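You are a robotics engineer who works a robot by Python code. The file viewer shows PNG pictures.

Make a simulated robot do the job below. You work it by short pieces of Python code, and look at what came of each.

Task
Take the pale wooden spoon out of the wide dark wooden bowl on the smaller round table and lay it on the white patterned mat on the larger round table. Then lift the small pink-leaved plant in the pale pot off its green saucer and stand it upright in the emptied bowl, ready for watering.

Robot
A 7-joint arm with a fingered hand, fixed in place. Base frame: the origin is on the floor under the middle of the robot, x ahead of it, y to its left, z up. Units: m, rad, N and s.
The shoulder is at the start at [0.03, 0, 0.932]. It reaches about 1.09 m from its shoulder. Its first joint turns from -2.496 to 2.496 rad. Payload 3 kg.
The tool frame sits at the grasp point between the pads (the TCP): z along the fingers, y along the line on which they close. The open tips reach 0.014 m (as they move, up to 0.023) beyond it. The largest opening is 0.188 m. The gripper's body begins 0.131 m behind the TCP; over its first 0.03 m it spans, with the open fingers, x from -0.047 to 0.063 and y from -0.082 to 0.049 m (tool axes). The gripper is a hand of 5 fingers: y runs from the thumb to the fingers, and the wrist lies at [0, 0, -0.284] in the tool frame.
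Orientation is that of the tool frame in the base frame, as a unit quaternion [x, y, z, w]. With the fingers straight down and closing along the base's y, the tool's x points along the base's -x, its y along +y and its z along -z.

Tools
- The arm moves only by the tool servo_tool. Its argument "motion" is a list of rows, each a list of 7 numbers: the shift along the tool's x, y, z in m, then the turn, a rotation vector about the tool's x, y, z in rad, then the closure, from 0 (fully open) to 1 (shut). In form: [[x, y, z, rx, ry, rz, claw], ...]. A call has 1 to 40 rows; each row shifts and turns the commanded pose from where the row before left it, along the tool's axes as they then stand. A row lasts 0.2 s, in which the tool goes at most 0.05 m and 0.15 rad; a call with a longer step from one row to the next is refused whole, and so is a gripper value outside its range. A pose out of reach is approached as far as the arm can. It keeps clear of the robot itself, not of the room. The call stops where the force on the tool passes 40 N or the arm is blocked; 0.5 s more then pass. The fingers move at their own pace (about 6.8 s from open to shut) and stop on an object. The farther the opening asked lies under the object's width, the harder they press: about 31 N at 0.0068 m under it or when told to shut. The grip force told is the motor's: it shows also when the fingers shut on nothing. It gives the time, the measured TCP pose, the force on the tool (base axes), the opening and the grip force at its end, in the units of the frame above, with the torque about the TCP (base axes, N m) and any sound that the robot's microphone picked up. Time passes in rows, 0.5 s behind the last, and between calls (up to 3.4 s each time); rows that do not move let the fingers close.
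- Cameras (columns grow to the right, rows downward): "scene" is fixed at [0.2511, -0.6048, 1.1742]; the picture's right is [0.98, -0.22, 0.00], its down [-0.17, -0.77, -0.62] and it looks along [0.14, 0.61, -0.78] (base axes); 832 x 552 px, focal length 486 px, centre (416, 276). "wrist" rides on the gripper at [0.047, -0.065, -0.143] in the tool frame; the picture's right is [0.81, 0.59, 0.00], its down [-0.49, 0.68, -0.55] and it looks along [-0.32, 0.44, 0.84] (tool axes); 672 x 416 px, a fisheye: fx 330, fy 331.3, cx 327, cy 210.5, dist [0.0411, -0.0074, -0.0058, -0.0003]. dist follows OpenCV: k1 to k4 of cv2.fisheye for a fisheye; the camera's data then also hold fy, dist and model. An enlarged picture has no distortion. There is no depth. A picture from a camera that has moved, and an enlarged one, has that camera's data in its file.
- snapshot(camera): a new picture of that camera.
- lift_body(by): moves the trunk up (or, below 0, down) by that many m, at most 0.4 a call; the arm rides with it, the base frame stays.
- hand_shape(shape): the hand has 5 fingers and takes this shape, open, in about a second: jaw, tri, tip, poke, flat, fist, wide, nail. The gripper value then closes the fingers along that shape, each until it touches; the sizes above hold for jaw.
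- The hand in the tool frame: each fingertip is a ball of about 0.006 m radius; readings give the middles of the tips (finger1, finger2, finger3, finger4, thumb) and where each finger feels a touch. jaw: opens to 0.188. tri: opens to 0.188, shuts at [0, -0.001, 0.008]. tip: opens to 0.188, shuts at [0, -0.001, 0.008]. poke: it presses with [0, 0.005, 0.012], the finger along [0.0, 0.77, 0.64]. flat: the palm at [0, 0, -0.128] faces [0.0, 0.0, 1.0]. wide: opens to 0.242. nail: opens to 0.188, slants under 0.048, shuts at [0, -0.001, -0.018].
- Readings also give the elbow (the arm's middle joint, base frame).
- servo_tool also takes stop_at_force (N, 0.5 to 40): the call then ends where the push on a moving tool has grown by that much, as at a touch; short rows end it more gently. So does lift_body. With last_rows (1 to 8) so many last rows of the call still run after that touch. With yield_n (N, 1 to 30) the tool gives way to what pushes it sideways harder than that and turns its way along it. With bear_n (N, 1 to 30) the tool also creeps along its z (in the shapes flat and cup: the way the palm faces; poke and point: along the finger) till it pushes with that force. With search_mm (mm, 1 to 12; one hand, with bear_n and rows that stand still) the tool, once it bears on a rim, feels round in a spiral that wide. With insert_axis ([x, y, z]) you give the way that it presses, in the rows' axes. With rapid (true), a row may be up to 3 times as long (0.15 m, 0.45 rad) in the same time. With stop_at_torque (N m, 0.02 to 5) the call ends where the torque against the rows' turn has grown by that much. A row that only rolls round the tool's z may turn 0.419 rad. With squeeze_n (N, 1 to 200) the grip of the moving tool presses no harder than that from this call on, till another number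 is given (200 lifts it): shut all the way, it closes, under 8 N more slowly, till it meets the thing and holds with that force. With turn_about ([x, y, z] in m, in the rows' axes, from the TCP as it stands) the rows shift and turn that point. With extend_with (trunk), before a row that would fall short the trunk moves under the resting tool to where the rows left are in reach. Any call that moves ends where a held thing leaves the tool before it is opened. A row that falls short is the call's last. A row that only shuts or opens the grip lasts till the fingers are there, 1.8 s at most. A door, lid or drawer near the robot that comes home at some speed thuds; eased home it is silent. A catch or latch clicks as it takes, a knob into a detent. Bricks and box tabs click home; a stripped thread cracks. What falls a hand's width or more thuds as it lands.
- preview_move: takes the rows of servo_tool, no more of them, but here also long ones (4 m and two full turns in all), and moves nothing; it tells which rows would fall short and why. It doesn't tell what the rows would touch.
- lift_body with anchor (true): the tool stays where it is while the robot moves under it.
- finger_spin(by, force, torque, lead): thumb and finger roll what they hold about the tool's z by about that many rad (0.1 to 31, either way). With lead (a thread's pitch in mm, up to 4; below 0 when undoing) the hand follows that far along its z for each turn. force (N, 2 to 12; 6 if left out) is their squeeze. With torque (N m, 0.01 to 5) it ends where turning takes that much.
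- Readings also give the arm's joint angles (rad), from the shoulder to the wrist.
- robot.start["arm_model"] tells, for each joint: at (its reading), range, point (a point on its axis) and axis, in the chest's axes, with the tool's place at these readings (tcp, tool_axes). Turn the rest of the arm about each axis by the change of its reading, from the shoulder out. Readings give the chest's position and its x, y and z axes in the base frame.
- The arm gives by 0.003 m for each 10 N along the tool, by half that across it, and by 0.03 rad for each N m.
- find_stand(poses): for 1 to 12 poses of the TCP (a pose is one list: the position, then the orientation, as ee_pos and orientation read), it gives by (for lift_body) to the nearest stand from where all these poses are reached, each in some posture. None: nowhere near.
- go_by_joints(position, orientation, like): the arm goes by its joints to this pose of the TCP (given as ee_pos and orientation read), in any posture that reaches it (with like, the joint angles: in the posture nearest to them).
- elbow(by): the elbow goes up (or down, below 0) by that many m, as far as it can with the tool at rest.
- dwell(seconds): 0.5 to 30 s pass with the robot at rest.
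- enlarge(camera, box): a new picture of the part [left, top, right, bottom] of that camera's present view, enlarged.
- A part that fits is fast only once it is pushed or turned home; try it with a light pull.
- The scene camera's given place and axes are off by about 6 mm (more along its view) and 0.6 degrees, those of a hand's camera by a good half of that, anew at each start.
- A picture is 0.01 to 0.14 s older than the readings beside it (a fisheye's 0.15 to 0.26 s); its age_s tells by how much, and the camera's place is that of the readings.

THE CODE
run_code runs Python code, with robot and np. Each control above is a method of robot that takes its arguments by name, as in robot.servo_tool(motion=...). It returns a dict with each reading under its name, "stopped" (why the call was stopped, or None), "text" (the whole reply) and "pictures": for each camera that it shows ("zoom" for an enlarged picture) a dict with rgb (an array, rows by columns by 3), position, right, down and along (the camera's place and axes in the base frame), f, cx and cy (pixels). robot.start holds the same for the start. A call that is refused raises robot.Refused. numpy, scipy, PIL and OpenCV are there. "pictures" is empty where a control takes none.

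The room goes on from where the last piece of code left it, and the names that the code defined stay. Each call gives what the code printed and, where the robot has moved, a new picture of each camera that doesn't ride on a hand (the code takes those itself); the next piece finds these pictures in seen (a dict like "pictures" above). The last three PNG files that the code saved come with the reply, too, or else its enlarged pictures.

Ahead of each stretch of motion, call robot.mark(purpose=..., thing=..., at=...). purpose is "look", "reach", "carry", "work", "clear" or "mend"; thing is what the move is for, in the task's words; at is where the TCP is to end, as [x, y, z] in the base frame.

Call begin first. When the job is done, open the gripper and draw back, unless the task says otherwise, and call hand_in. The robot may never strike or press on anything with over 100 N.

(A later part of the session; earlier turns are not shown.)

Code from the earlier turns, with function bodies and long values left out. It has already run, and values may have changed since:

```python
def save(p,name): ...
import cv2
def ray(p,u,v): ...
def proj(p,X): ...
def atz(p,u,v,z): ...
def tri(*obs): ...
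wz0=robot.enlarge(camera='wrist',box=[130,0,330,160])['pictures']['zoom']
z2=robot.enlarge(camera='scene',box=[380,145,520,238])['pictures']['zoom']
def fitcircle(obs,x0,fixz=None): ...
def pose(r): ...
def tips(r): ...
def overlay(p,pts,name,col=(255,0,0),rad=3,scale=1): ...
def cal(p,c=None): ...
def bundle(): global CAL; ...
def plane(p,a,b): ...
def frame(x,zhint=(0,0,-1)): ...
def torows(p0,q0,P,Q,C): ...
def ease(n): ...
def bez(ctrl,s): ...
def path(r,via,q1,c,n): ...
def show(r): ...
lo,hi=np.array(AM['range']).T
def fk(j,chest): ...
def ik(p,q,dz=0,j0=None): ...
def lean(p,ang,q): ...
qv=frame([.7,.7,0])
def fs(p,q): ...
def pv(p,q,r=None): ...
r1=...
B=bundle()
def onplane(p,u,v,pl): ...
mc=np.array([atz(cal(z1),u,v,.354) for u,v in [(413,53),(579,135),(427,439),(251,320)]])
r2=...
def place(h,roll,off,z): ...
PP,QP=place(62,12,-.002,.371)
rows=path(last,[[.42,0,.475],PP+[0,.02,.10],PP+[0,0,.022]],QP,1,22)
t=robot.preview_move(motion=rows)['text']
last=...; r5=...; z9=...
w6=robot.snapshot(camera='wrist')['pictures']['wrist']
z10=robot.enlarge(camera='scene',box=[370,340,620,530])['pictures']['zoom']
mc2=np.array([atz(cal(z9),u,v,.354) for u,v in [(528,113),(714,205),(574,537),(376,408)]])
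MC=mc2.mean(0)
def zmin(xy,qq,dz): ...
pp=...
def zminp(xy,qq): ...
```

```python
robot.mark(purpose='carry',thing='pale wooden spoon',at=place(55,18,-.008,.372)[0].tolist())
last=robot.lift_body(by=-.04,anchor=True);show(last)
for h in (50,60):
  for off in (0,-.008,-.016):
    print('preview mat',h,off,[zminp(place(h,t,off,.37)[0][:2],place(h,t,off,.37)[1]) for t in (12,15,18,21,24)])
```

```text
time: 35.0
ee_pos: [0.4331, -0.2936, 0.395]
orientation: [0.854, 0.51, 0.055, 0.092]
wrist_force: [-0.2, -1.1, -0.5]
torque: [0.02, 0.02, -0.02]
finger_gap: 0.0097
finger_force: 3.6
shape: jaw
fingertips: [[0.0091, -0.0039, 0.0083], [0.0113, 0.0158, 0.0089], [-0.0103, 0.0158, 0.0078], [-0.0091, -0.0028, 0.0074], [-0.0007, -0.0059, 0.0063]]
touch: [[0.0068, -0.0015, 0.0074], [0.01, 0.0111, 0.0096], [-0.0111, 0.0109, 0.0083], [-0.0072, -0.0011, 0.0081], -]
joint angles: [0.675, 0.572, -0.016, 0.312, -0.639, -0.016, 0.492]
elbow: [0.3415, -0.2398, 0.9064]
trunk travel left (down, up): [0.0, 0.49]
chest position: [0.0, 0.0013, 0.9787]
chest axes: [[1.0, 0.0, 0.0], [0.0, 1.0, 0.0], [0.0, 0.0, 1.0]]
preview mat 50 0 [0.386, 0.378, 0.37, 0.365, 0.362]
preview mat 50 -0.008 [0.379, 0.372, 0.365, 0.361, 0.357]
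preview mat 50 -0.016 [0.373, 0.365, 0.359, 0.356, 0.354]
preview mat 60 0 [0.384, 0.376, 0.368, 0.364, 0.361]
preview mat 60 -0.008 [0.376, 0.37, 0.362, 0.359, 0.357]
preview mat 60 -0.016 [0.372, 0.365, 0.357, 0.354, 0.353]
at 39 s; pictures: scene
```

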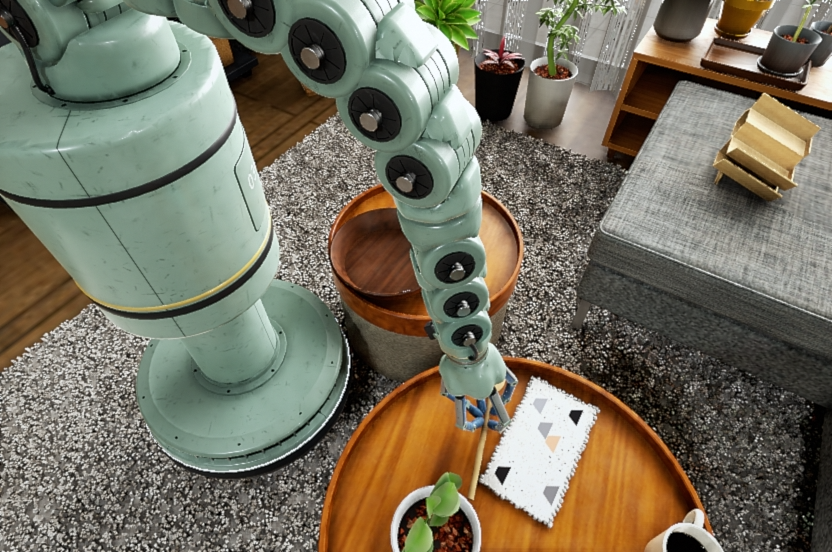

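```python
PP,QP=place(60,19,-.005,.369);print(PP)
p,q=pose(last)
rows=path(last,[PP+[-.01,.005,.034],PP+[0,0,.012]],QP,1,10)
t=robot.preview_move(motion=rows)['text'];print(t)
def matshift():
    z=robot.enlarge(camera='scene',box=[370,340,620,530])['pictures']['zoom']
    g=lambda p:cv2.cvtColor(np.asarray(p['rgb']).astype(np.uint8),cv2.COLOR_RGB2GRAY)
    m=cv2.matchTemplate(g(z),g(z9)[410:545,535:630],cv2.TM_CCOEFF_NORMED);_,v,_,l=cv2.minMaxLoc(m)
    return z,v,(l[0]-535,l[1]-410)
if t.startswith('every'):
    robot.mark(purpose='carry',thing='pale wooden spoon',at=PP.tolist())
    last=robot.servo_tool(motion=rows);show(last)
    z11,v,sh=matshift();print(v,sh)
    if last['stopped'] is None and v>.8 and max(map(abs,sh))<5:
        p,q=pose(last);d=q.inv().apply([0,0,-.002])
        n=int(round((p[2]-.367)/.002))
        last=robot.servo_tool(motion=[[*map(float,d),0,0,0,1]]*n,stop_at_force=2.5);show(last)
    z11,v,sh=matshift();save(z11,'z11.png')
    w7=robot.snapshot(camera='wrist')['pictures']['wrist'];overlay(cal(w7),mc2,'w7.png',scale=2)
    print(tips(last))
```

```text
[ 0.515 -0.333  0.369]
every row is in reach
fingertips at the last pose, as now bent (base frame): [[0.518, -0.325, 0.372], [0.535, -0.333, 0.378], [0.524, -0.352, 0.378], [0.509, -0.341, 0.372], [0.511, -0.331, 0.373]]
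time: 43.0
ee_pos: [0.5135, -0.3327, 0.3816]
orientation: [0.854, 0.494, 0.081, 0.14]
wrist_force: [0.0, -0.5, -0.5]
torque: [0.02, -0.02, 0.0]
finger_gap: 0.0119
finger_force: 2.8
shape: jaw
fingertips: [[0.0091, -0.0039, 0.0083], [0.0113, 0.0158, 0.0089], [-0.0103, 0.0158, 0.0078], [-0.0091, -0.0028, 0.0074], [-0.0007, -0.0059, 0.0063]]
touch: [[0.0068, -0.0001, 0.0076], [0.0114, 0.0111, 0.0088], [-0.0106, 0.0111, 0.0085], [-0.0069, -0.001, 0.0081], -]
joint angles: [0.932, 0.651, -0.188, 0.178, -0.572, 0.07, 0.464]
elbow: [0.3352, -0.2491, 0.863]
joints allow a turn about the tool's z of: [3.84, -3.491]
trunk travel left (down, up): [0.0, 0.49]
chest position: [0.0, 0.0013, 0.9787]
chest axes: [[1.0, 0.0, 0.0], [0.0, 1.0, 0.0], [0.0, 0.0, 1.0]]
0.991904079914093 (0, 0)
time: 45.1
ee_pos: [0.5143, -0.332, 0.3672]
orientation: [0.854, 0.494, 0.082, 0.142]
wrist_force: [0.0, 0.3, 1.9]
torque: [-0.02, 0.01, 0.01]
finger_gap: 0.0114
finger_force: 2.9
shape: jaw
fingertips: [[0.0091, -0.0039, 0.0083], [0.0113, 0.0158, 0.0089], [-0.0103, 0.0158, 0.0078], [-0.0091, -0.0028, 0.0074], [-0.0007, -0.0059, 0.0063]]
touch: [[0.0074, -0.0011, 0.0081], [0.0113, 0.0119, 0.0094], [-0.0108, 0.011, 0.0098], [-0.0073, -0.0019, 0.0089], -]
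joint angles: [0.75, 0.651, -0.079, 0.18, -0.192, 0.051, 0.093]
elbow: [0.3464, -0.2398, 0.8518]
joints allow a turn about the tool's z of: [3.84, -3.316]
trunk travel left (down, up): [0.0, 0.49]
chest position: [-0.0005, 0.0, 0.977]
chest axes: [[1.0, 0.0, 0.0], [0.0, 1.0, 0.0], [0.0, 0.0, 1.0]]
stopped in row 7: the force on the tool changed by as much as was asked; the commanded pose now lies on the row's line, as far along as the tool got
[[ 0.518  -0.3236  0.3581]
 [ 0.5354 -0.3311  0.3639]
 [ 0.5243 -0.3496  0.3649]
 [ 0.5095 -0.3398  0.3593]
 [ 0.5109 -0.3308  0.3593]]
at 45 s; pictures: scene, z11.png, w7.png
```

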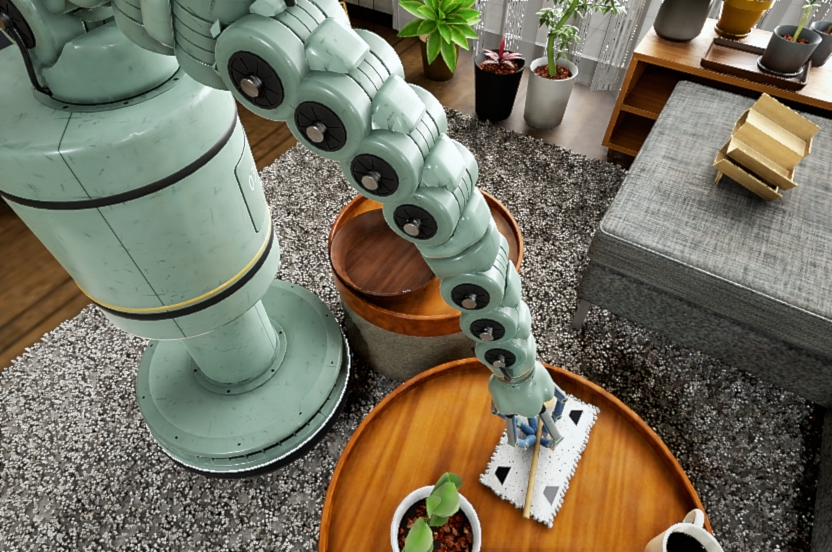

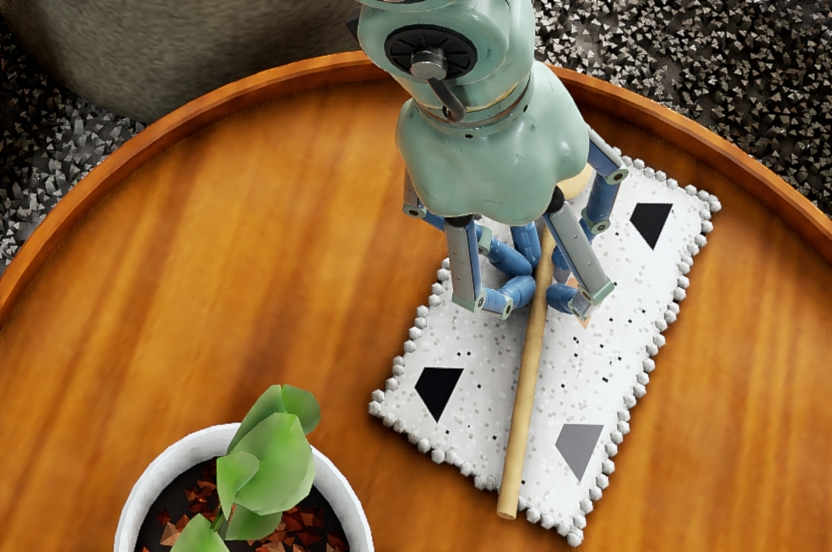

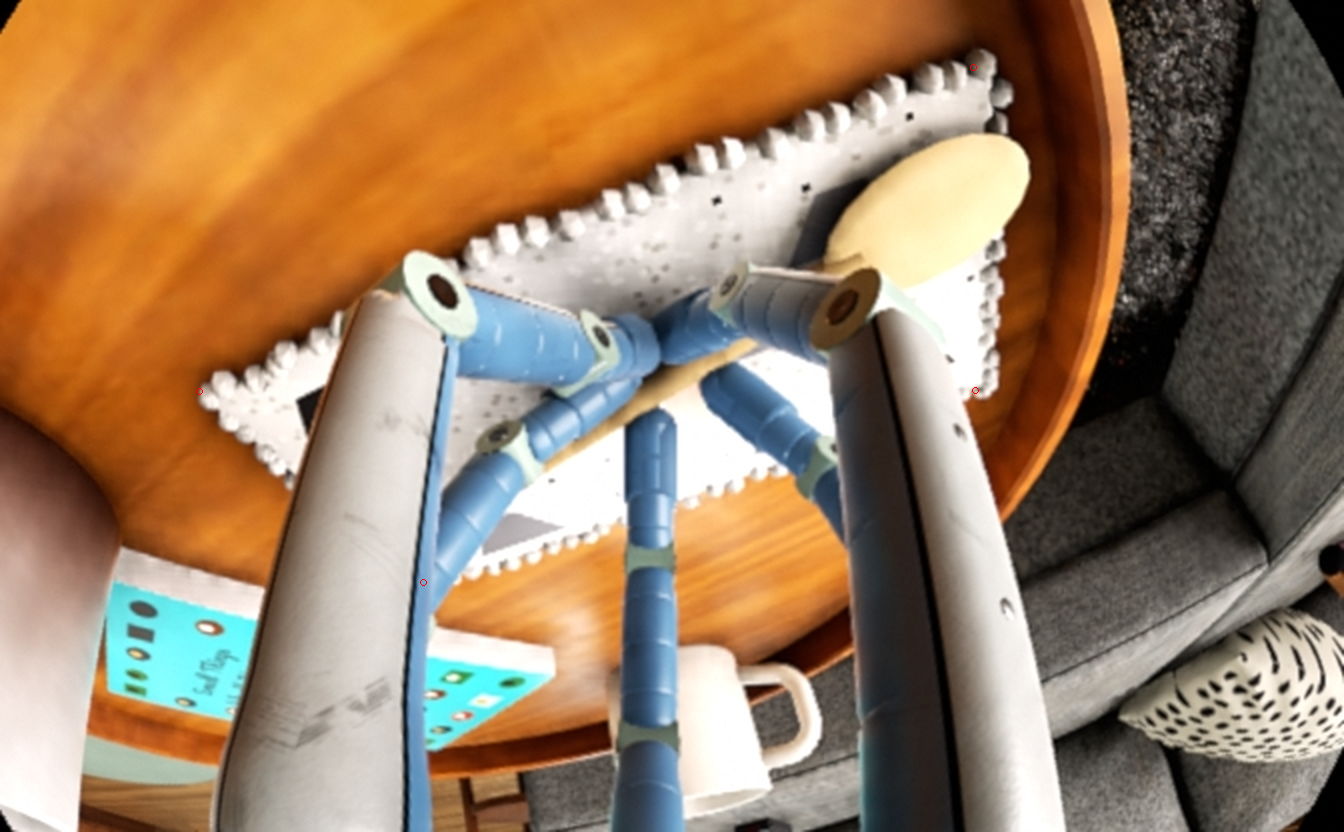

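```python
p,q=pose(last)
robot.mark(purpose='clear',thing='pale wooden spoon',at=(p+[-.01,.008,.07]).tolist())
P=[p+[0,0,.0009*(i+1)] for i in range(10)]
P+=list(bez([P[-1],P[-1]+[-.002,.001,.03],p+[-.01,.008,.07]],ease(6)))
rows=torows(p,q,P,[q]*16,[.7]*12+[.6]*4)
last=robot.servo_tool(motion=rows);show(last)
z12,v,sh=matshift();save(z12,'z12.png');print(v,sh)
w8=robot.snapshot(camera='wrist')['pictures']['wrist'];overlay(cal(w8),mc2,'w8.png',scale=2)
```

```text
time: 49.8
ee_pos: [0.5033, -0.3248, 0.4393]
orientation: [0.854, 0.494, 0.082, 0.142]
wrist_force: [0.1, 1.0, -0.5]
torque: [0.01, -0.02, 0.05]
finger_gap: 0.0746
finger_force: 0.1
shape: jaw
fingertips: [[0.0422, -0.0135, 0.0079], [0.0262, 0.0344, 0.0084], [-0.0264, 0.0349, 0.0073], [-0.0413, -0.0138, 0.0082], [0.0001, -0.0437, 0.0078]]
joint angles: [0.733, 0.552, -0.086, 0.288, -0.164, 0.002, 0.12]
elbow: [0.3548, -0.2414, 0.9321]
joints allow a turn about the tool's z of: [5.934, -5.76]
trunk travel left (down, up): [0.0, 0.49]
chest position: [-0.0005, 0.0, 0.977]
chest axes: [[1.0, 0.0, 0.0], [0.0, 1.0, 0.0], [0.0, 0.0, 1.0]]
0.9946348071098328 (-1, 0)
at 50 s; pictures: scene, z12.png, w8.png
```

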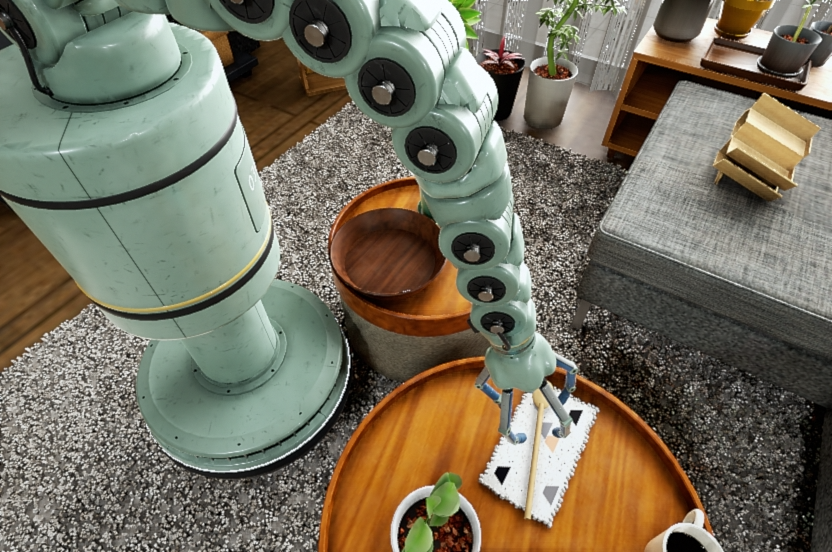

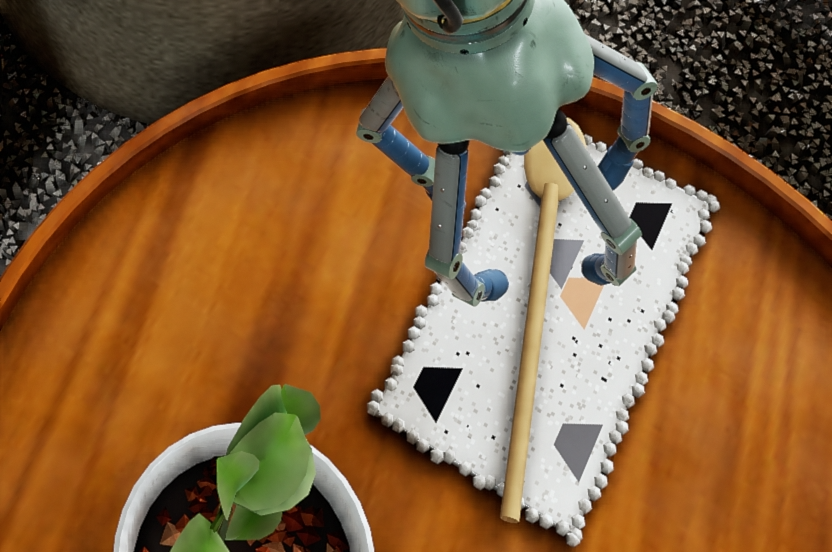

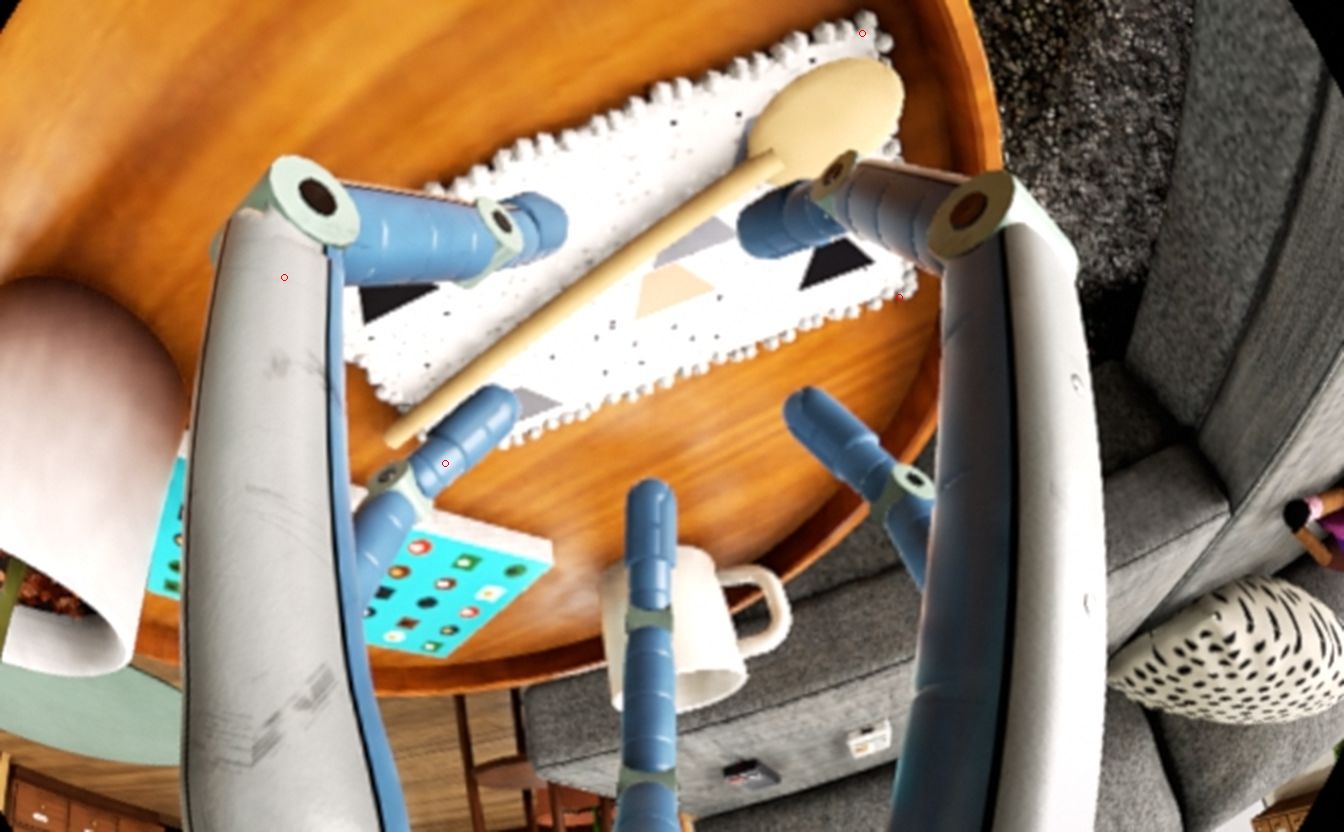

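```python
PC=B['pot'][:3].copy()
for n,X in [(k,B[k]) for k in('pink','lp','white','green')]+[('w2',atz(cal(wz0),215,287,.445)),('dp',atz(cal(wz0),456,418,.42))]:
    d=X-PC;az=np.degrees(np.arctan2(d[1],d[0]))%360;print(n,round(az),round(az%72),np.hypot(*d[:2]).round(3),X[2].round(3))
def qpot(h,t): return lean(PC,np.radians(t),frame([np.cos(np.radians(h)),np.sin(np.radians(h)),0]))
print([zminp(PC[:2],qpot(66,t)) for t in (0,3,6,9,12,15)])
print('bowl',[zminp(B['floor'][:2],qpot(66,t)) for t in (0,6,9,12)])
th=np.linspace(0,2*np.pi,40)
ring=lambda c,r,z:np.c_[c[0]+r*np.cos(th),c[1]+r*np.sin(th),np.full(40,z)]
overlay(cal(z2),np.r_[ring(PC,.0583,.429),ring(PC,.05,.32)],'a.png',rad=2)
```

```text
pink 45 45 0.066 0.435
lp 98 26 0.076 0.419
white 184 40 0.068 0.439
green 317 29 0.07 0.447
w2 250 34 0.058 0.445
dp 150 6 0.061 0.42
[0.406, 0.392, 0.378, 0.367, 0.361, 0.353]
bowl [0.322, 0.322, 0.322, 0.322]
at 50 s; pictures: scene, a.png
```

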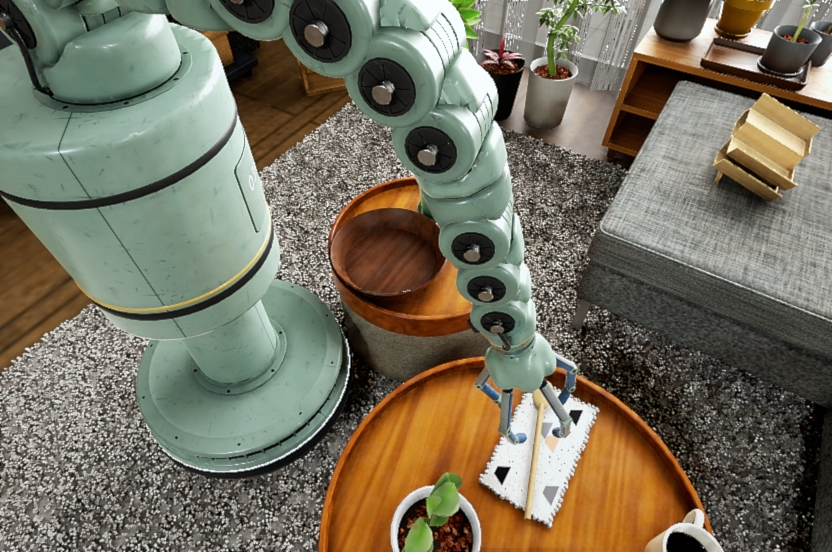

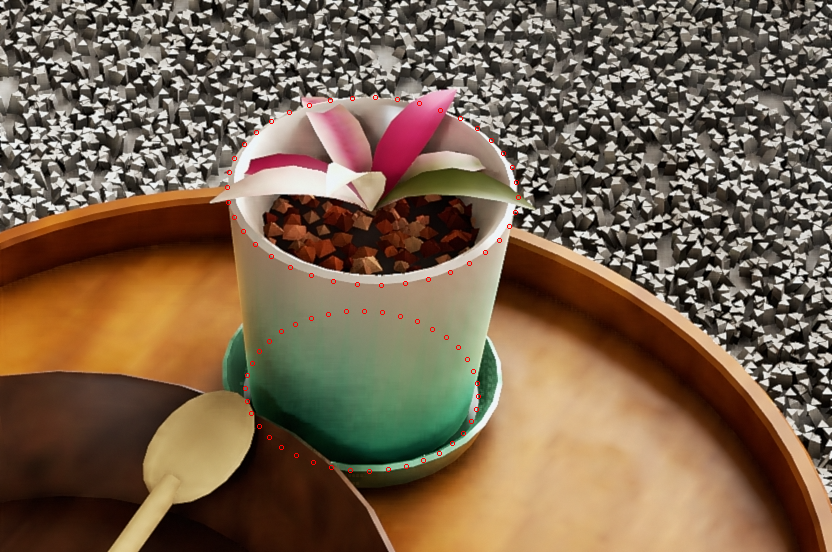

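```python
QG=qpot(48,4);GP=np.array([PC[0],PC[1],.398])
p,q=pose(last)
rows=path(last,[[.50,-.26,.54],[.515,.24,.58],GP+[0,0,.095]],QG,.08,23)
t=robot.preview_move(motion=rows)['text'];print(np.linalg.norm(np.array(rows)[:,:3],axis=1).max(),t)
if t.startswith('every'):
    robot.mark(purpose='reach',thing='small pink-leaved plant in the pale pot',at=GP.tolist())
    last=robot.servo_tool(motion=rows,squeeze_n=20);show(last);r9=last
    w9=robot.snapshot(camera='wrist')['pictures']['wrist'];overlay(cal(w9),np.r_[tips(last),ring(PC,.0583,.429)],'w9.png',scale=2)
    z13=robot.enlarge(camera='scene',box=[320,100,560,310])['pictures']['zoom'];overlay(cal(z13),np.r_[tips(last),ring(PC,.0583,.429),ring(B['bowl'],B['bowl'][3],B['bowl'][2])],'z13.png',rad=2)
```

```text
0.04167107981719752 every row is in reach
fingertips at the last pose, as now bent (base frame): [[0.533, 0.321, 0.487], [0.558, 0.276, 0.487], [0.524, 0.238, 0.484], [0.477, 0.259, 0.481], [0.483, 0.31, 0.483]]
time: 54.9
ee_pos: [0.5135, 0.2793, 0.4918]
orientation: [0.913, 0.406, 0.034, -0.004]
wrist_force: [0.8, -0.2, 0.7]
torque: [0.02, -0.05, 0.03]
finger_gap: 0.1711
finger_force: 0.1
shape: jaw
fingertips: [[0.0881, -0.0288, 0.0072], [0.0547, 0.0747, 0.0076], [-0.0547, 0.0748, 0.0079], [-0.0886, -0.0288, 0.0072], [-0.0001, -0.0931, 0.007]]
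joint angles: [-0.086, 0.546, -0.309, 0.187, -0.079, 0.236, 1.494]
elbow: [0.4033, 0.1833, 0.9691]
joints allow a turn about the tool's z of: [2.094, -4.538]
trunk travel left (down, up): [0.0, 0.49]
chest position: [0.0004, -0.0008, 0.9757]
chest axes: [[1.0, 0.0, 0.0], [0.0, 1.0, 0.0], [0.0, 0.0, 1.0]]
at 55 s; pictures: scene, w9.png, z13.png
```

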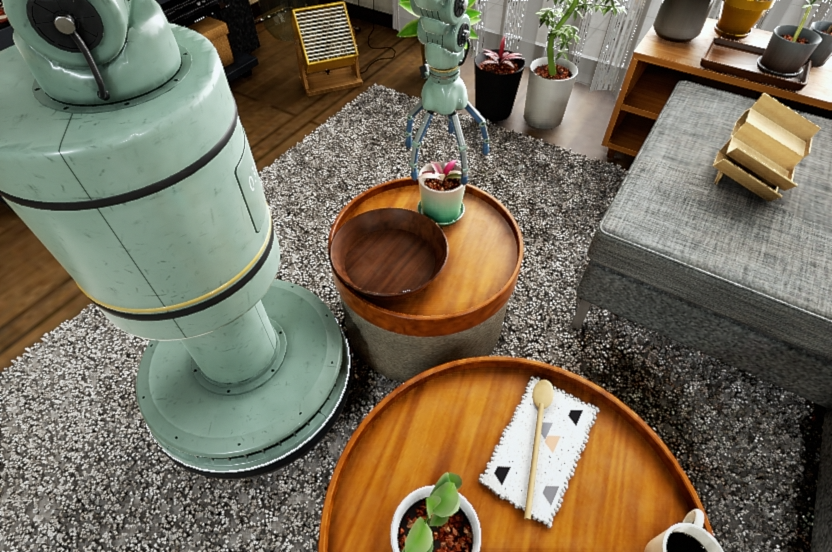

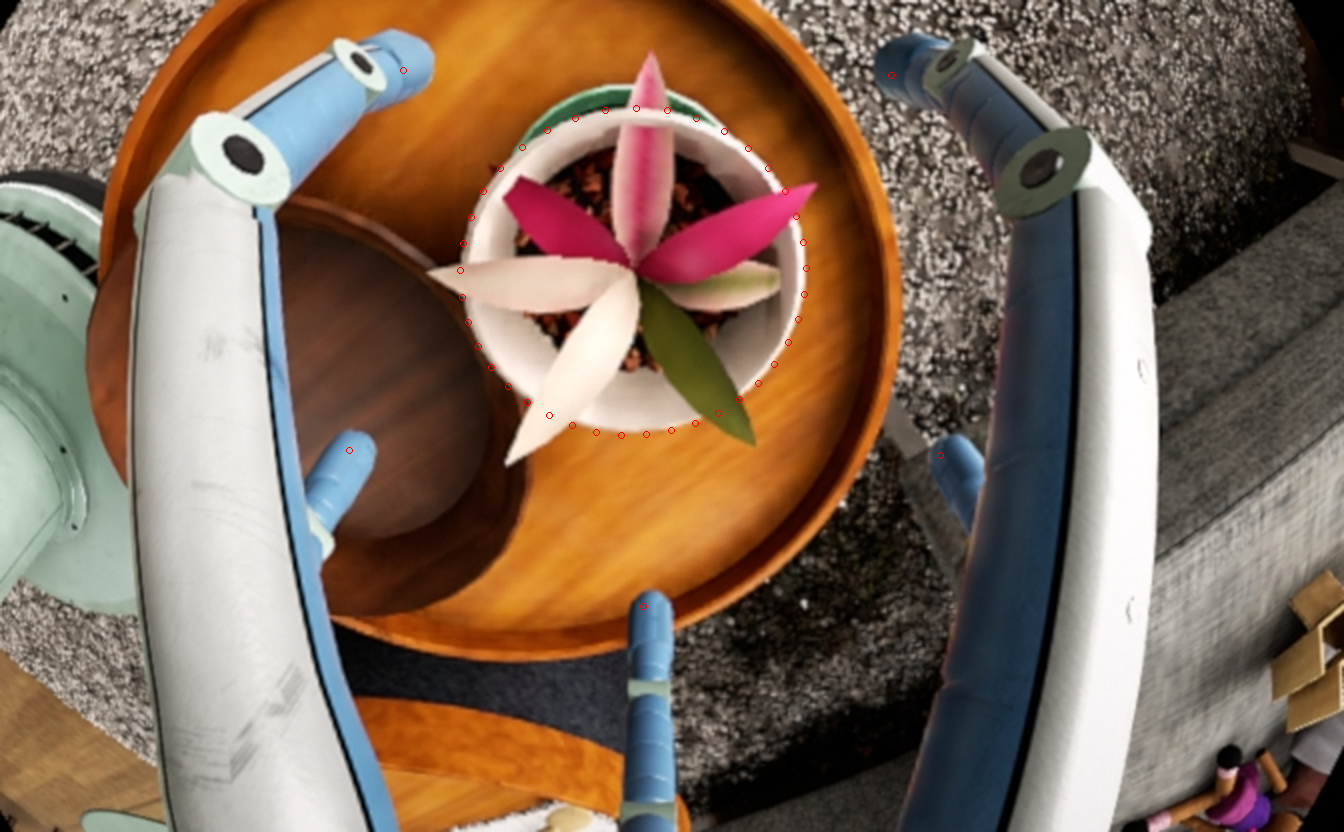

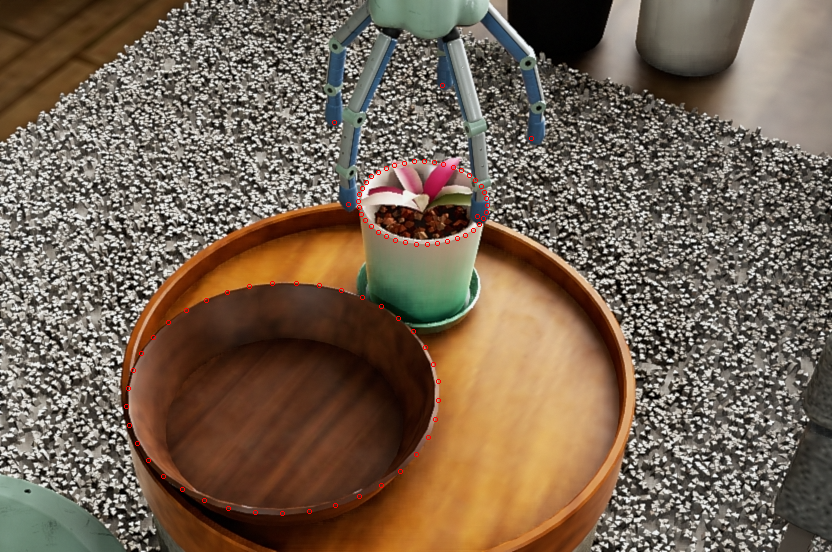

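```python
p0=GP+[0,0,.095]
P=list(bez([p0,GP],ease(10)))
rows=torows(p0,QG,P,[QG]*10,[.08]*5+[.11,.14,.17,.2,.23])
rows+=[[0,0,0,0,0,0,.6]]*4
last=robot.servo_tool(motion=rows,squeeze_n=20);show(last);r10=last
print(tips(last))
w10=robot.snapshot(camera='wrist')['pictures']['wrist'];overlay(cal(w10),np.r_[tips(last),ring(PC,.0583,.429)],'w10.png',scale=2)
z14=robot.enlarge(camera='scene',box=[350,120,530,240])['pictures']['zoom'];overlay(cal(z14),np.r_[tips(last),ring(PC,.0583,.429)],'z14.png',rad=2)
```

```text
time: 59.5
ee_pos: [0.5138, 0.2792, 0.3973]
orientation: [0.913, 0.406, 0.033, -0.003]
wrist_force: [0.2, -0.5, -0.3]
mean force: [0.28, -1.18, 0.2]
torque: [-0.07, 0.07, -0.03]
finger_gap: 0.1012
finger_force: 20.5
shape: jaw
fingertips: [[0.0529, -0.0171, 0.007], [0.0321, 0.044, 0.0087], [-0.0323, 0.0433, 0.007], [-0.0546, -0.0179, 0.0074], [0.0005, -0.0585, 0.0073]]
touch: [[0.0502, -0.0164, 0.0069], [0.03, 0.0405, 0.0066], [-0.0308, 0.0425, 0.0066], [-0.0515, -0.0171, 0.0073], [0.0013, -0.0566, 0.0036]]
joint angles: [-0.314, 0.651, -0.131, 0.108, -0.155, 0.234, 1.405]
elbow: [0.3934, 0.1927, 0.8751]
joints allow a turn about the tool's z of: [1.92, -4.363]
trunk travel left (down, up): [0.0, 0.49]
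chest position: [0.0007, 0.0007, 0.9765]
chest axes: [[1.0, 0.0, -0.0001], [0.0, 1.0, 0.0], [0.0001, 0.0, 1.0]]
[[0.5369 0.3301 0.3933]
 [0.5684 0.2738 0.3916]
 [0.5248 0.2265 0.3892]
 [0.4645 0.2509 0.3861]
 [0.4712 0.319  0.3888]]
at 60 s; pictures: scene, w10.png, z14.png
```

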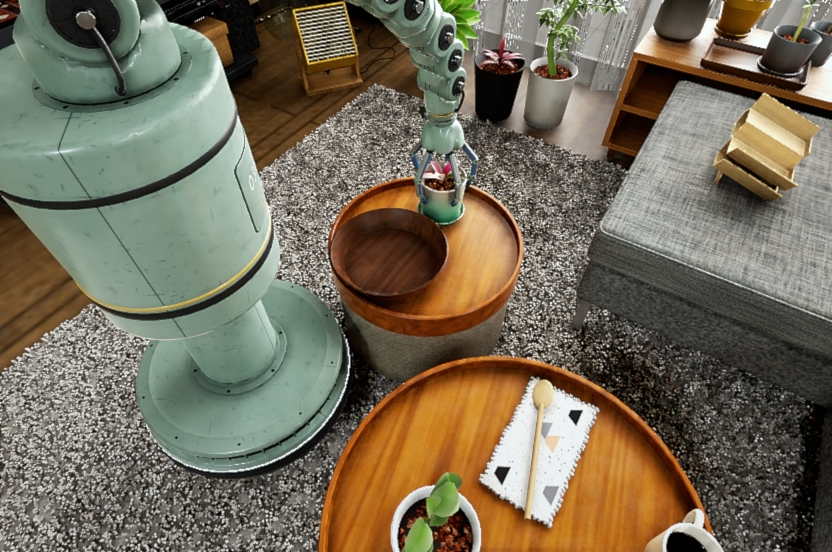

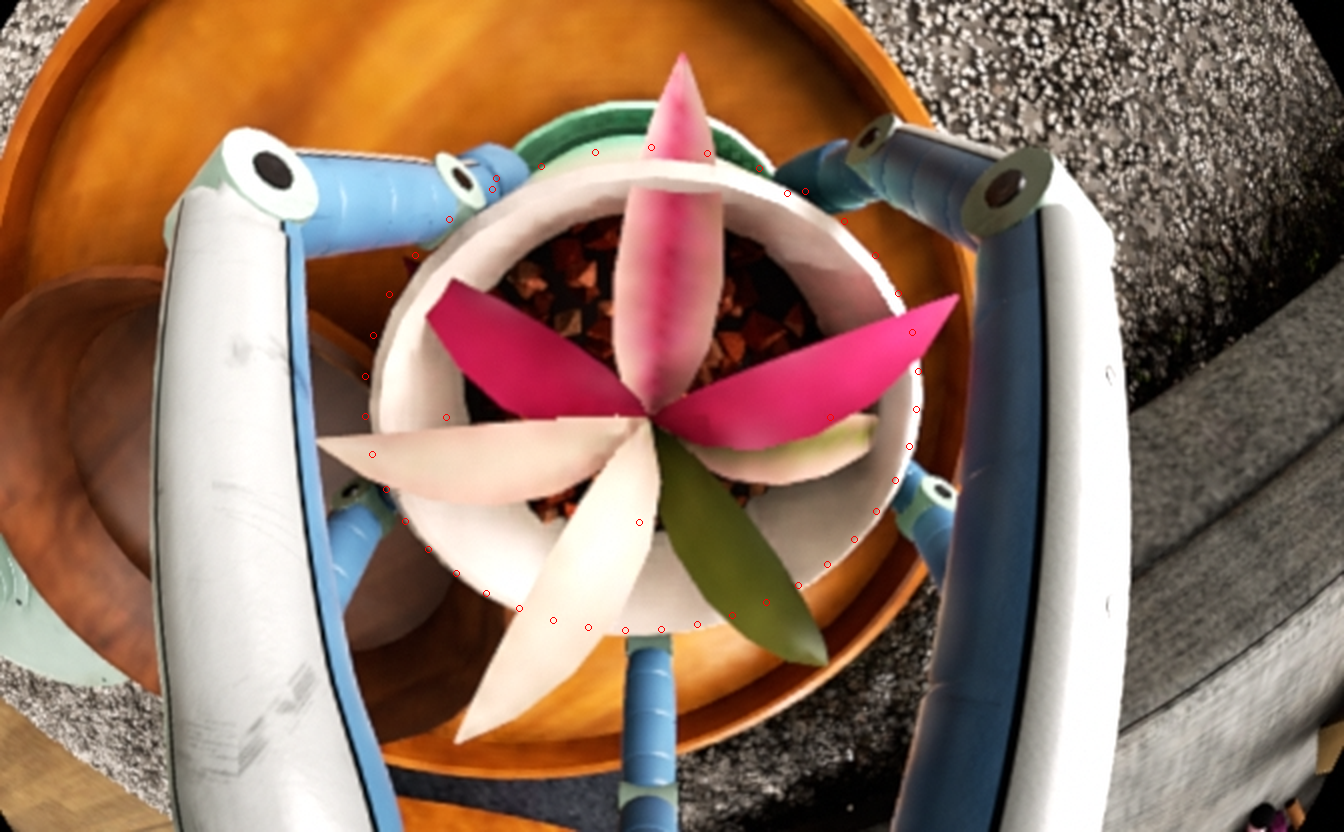

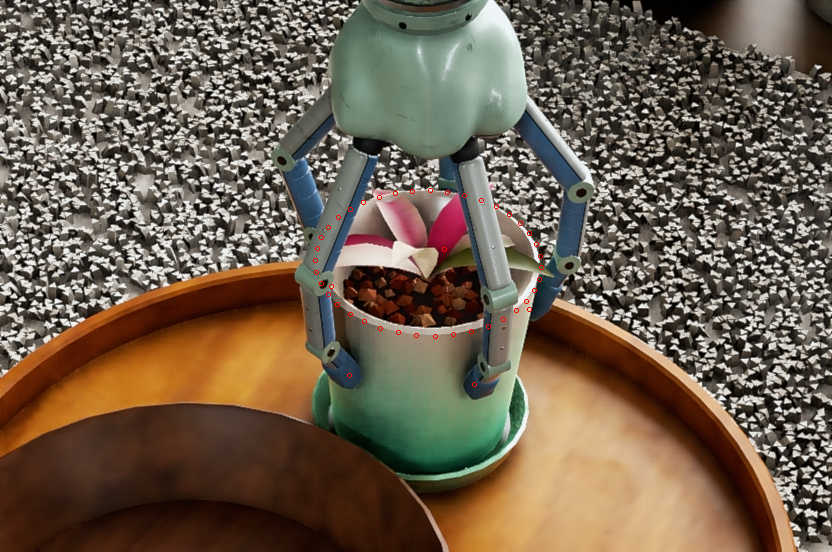

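```python
BC=(B['floor'][:2]+B['bowl'][:2])/2
robot.mark(purpose='carry',thing='small pink-leaved plant in the pale pot',at=[*map(float,BC),.40])
p,q=pose(last)
rows=path(last,[p+[0,0,.068]],q,.6,9)
last=robot.servo_tool(motion=rows);show(last);r11=last
w11=robot.snapshot(camera='wrist')['pictures']['wrist'];overlay(cal(w11),tips(last),'w11.png',scale=2)
dp=np.array(last['ee_pos'])-r10['ee_pos']
z15=robot.enlarge(camera='scene',box=[320,110,560,310])['pictures']['zoom'];overlay(cal(z15),np.r_[ring(PC+dp,.0583,.429+dp[2]),ring(PC+dp,.047,.322+dp[2]),ring(B['bowl'],B['bowl'][3],B['bowl'][2])],'z15.png',rad=1)
```

```text
time: 62.0
ee_pos: [0.5142, 0.2805, 0.4655]
orientation: [0.914, 0.405, 0.035, -0.003]
wrist_force: [-0.5, -0.4, -8.4]
torque: [-0.04, -0.01, 0.0]
finger_gap: 0.1013
finger_force: 20.2
shape: jaw
fingertips: [[0.0529, -0.0171, 0.007], [0.0321, 0.044, 0.0087], [-0.0322, 0.0435, 0.0088], [-0.0546, -0.0179, 0.0074], [0.0005, -0.0585, 0.0073]]
touch: [[0.05, -0.0167, 0.0075], [0.0296, 0.0417, 0.0075], [-0.0293, 0.0421, 0.0074], [-0.0526, -0.0184, 0.0069], [0.0015, -0.0561, 0.0042]]
joint angles: [-0.29, 0.56, -0.164, 0.194, -0.072, 0.208, 1.407]
elbow: [0.4055, 0.1967, 0.9517]
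joints allow a turn about the tool's z of: [2.094, -4.538]
trunk travel left (down, up): [0.0, 0.49]
chest position: [0.0009, 0.0009, 0.9765]
chest axes: [[1.0, 0.0, -0.0003], [0.0, 1.0, -0.0002], [0.0003, 0.0002, 1.0]]
at 62 s; pictures: scene, w11.png, z15.png
```

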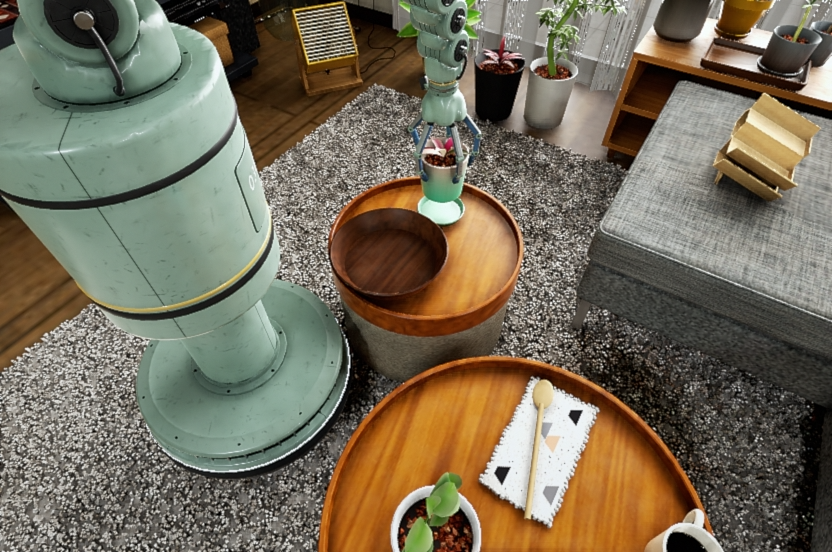

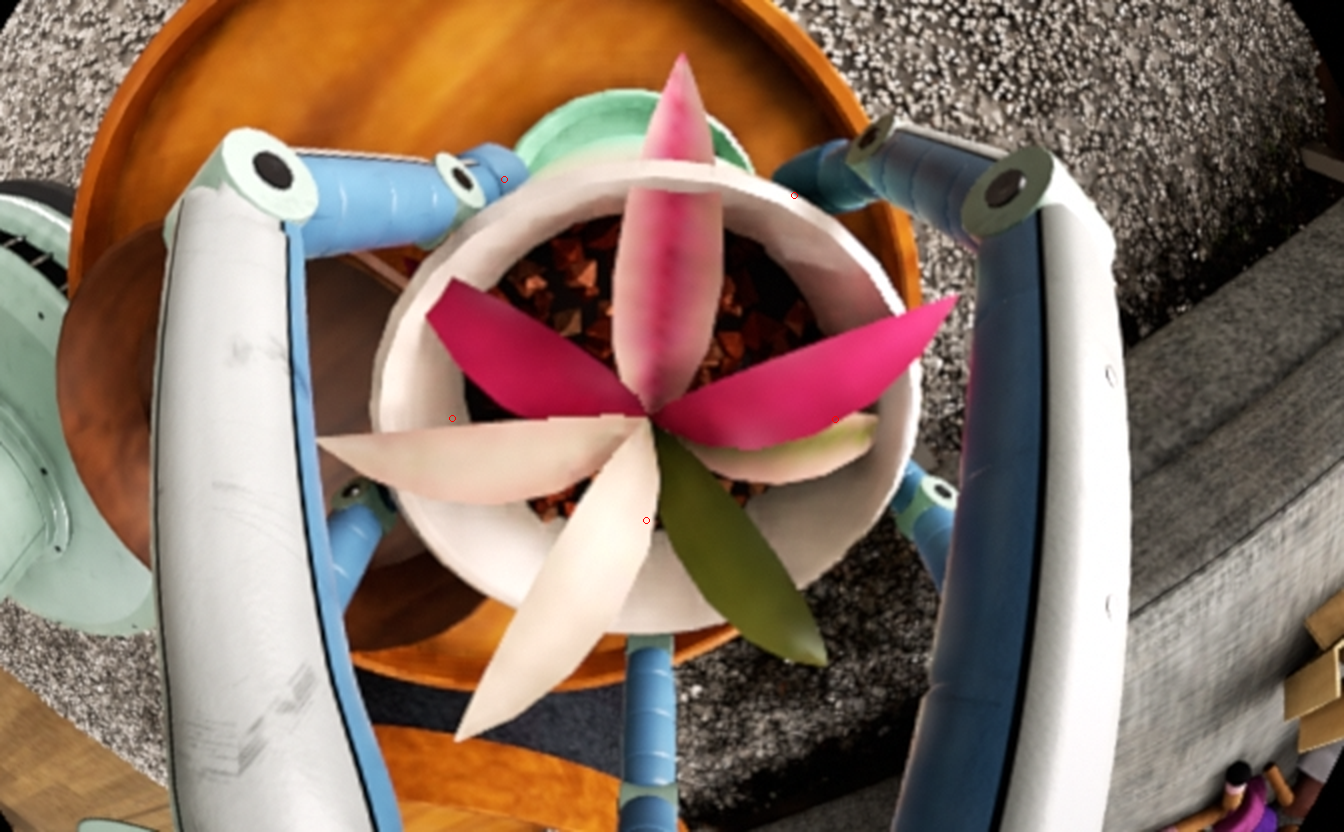

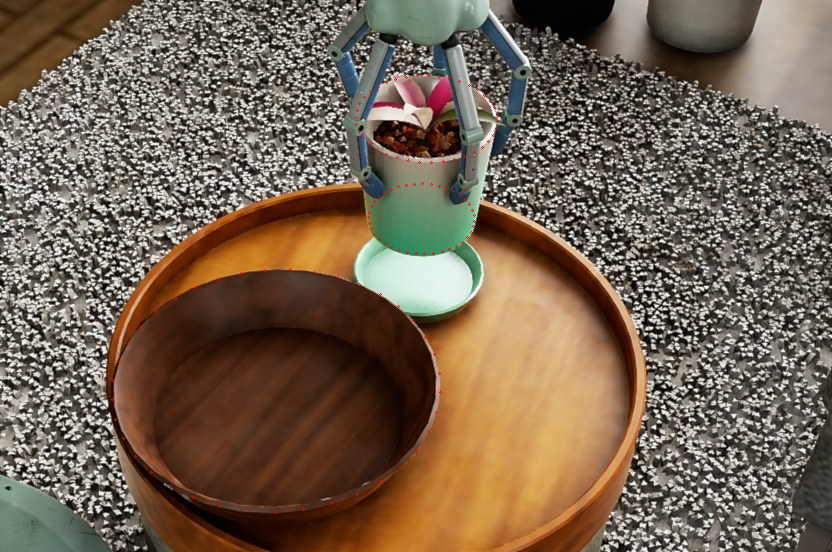

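```python
p,q=pose(last)
rows=path(last,[[.49,.26,.482],[*BC,.49],[*BC,.45]],q,.6,14)
t=robot.preview_move(motion=rows)['text'];print(t)
if t.startswith('every'):
    last=robot.servo_tool(motion=rows);show(last);r12=last
    dp=np.array(last['ee_pos'])-r10['ee_pos']
    z16=robot.enlarge(camera='scene',box=[300,140,540,320])['pictures']['zoom'];overlay(cal(z16),np.r_[ring(PC+dp,.0583,.429+dp[2]),ring(PC+dp,.047,.322+dp[2]),ring(B['bowl'],B['bowl'][3],B['bowl'][2])],'z16.png',rad=1)
```

```text
every row is in reach
fingertips at the last pose, as now bent (base frame): [[0.377, 0.191, 0.446], [0.408, 0.135, 0.445], [0.366, 0.088, 0.441], [0.304, 0.112, 0.439], [0.311, 0.18, 0.441]]
time: 65.3
ee_pos: [0.355, 0.141, 0.4503]
orientation: [0.913, 0.407, 0.032, -0.003]
wrist_force: [0.2, -0.4, -8.6]
torque: [-0.02, -0.03, -0.01]
finger_gap: 0.1012
finger_force: 19.8
shape: jaw
fingertips: [[0.0529, -0.0171, 0.007], [0.0319, 0.043, 0.0071], [-0.0322, 0.0435, 0.0088], [-0.0546, -0.0179, 0.0074], [0.0005, -0.0585, 0.0073]]
touch: [[0.051, -0.0174, 0.0063], [0.03, 0.0406, 0.0069], [-0.0297, 0.0421, 0.007], [-0.0532, -0.0173, 0.0066], [0.0016, -0.0562, 0.0043]]
joint angles: [-0.62, 0.473, 0.286, 0.476, 0.202, -0.089, 0.588]
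elbow: [0.3722, 0.117, 0.9685]
joints allow a turn about the tool's z of: [3.316, -5.585]
trunk travel left (down, up): [0.0, 0.49]
chest position: [0.0008, 0.0008, 0.9765]
chest axes: [[1.0, 0.0, -0.0002], [0.0, 1.0, -0.0001], [0.0002, 0.0001, 1.0]]
at 65 s; pictures: scene, z16.png
```

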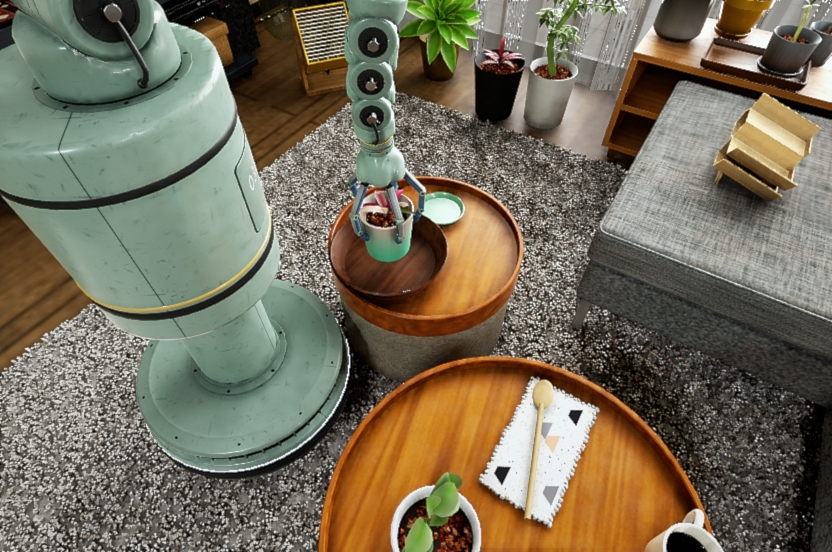

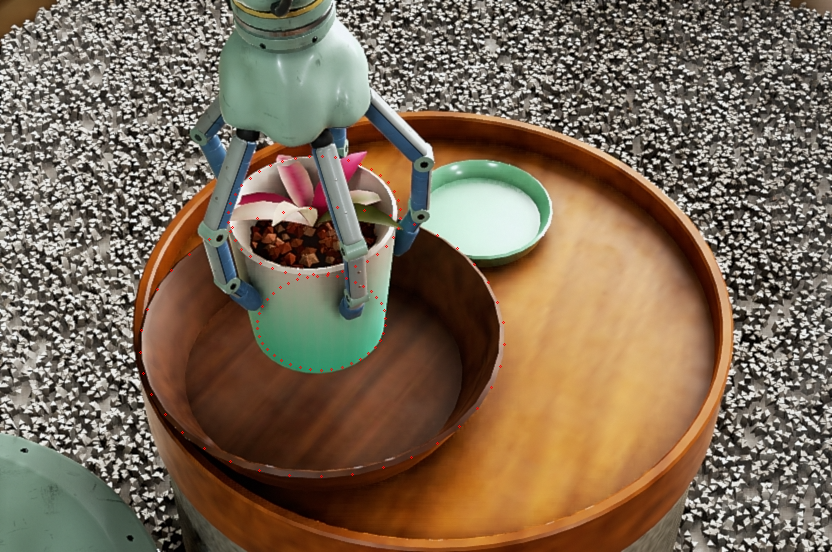

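```python
p,q=pose(last);dn=q.inv().apply([0,0,-1])
steps=[.005]*8+[.003]+[.0012]*15
last=robot.servo_tool(motion=[[*map(float,dn*s),0,0,0,.6] for s in steps],stop_at_force=6);show(last);r13=last
dp=np.array(last['ee_pos'])-r10['ee_pos']
z17=robot.enlarge(camera='scene',box=[300,140,540,320])['pictures']['zoom'];overlay(cal(z17),np.r_[ring(PC+dp,.0583,.429+dp[2]),ring(PC+dp,.047,.322+dp[2]),ring(B['bowl'],B['bowl'][3],B['bowl'][2])],'z17.png',rad=1)
```

```text
time: 69.5
ee_pos: [0.3537, 0.1403, 0.4005]
orientation: [0.913, 0.406, 0.032, -0.003]
wrist_force: [0.0, -0.4, -7.2]
torque: [0.02, -0.01, -0.03]
finger_gap: 0.1012
finger_force: 20.5
shape: jaw
fingertips: [[0.0529, -0.0171, 0.007], [0.0319, 0.043, 0.0071], [-0.0322, 0.0435, 0.0088], [-0.0546, -0.0179, 0.0074], [0.0005, -0.0585, 0.0073]]
touch: [[0.05, -0.0165, 0.007], [0.0295, 0.0418, 0.0066], [-0.0301, 0.0417, 0.007], [-0.0522, -0.017, 0.0077], [0.0016, -0.0559, 0.0035]]
joint angles: [-0.754, 0.536, 0.333, 0.424, -0.222, -0.073, 1.04]
elbow: [0.3595, 0.1367, 0.922]
joints allow a turn about the tool's z of: [1.92, -5.585]
trunk travel left (down, up): [0.001, 0.491]
chest position: [-0.0007, 0.0007, 0.9751]
chest axes: [[1.0, 0.0, -0.0002], [0.0, 1.0, -0.0001], [0.0002, 0.0001, 1.0]]
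stopped in row 18: the force on the tool changed by as much as was asked; the commanded pose now lies on the row's line, as far along as the tool got
at 69 s; pictures: scene, z17.png
```

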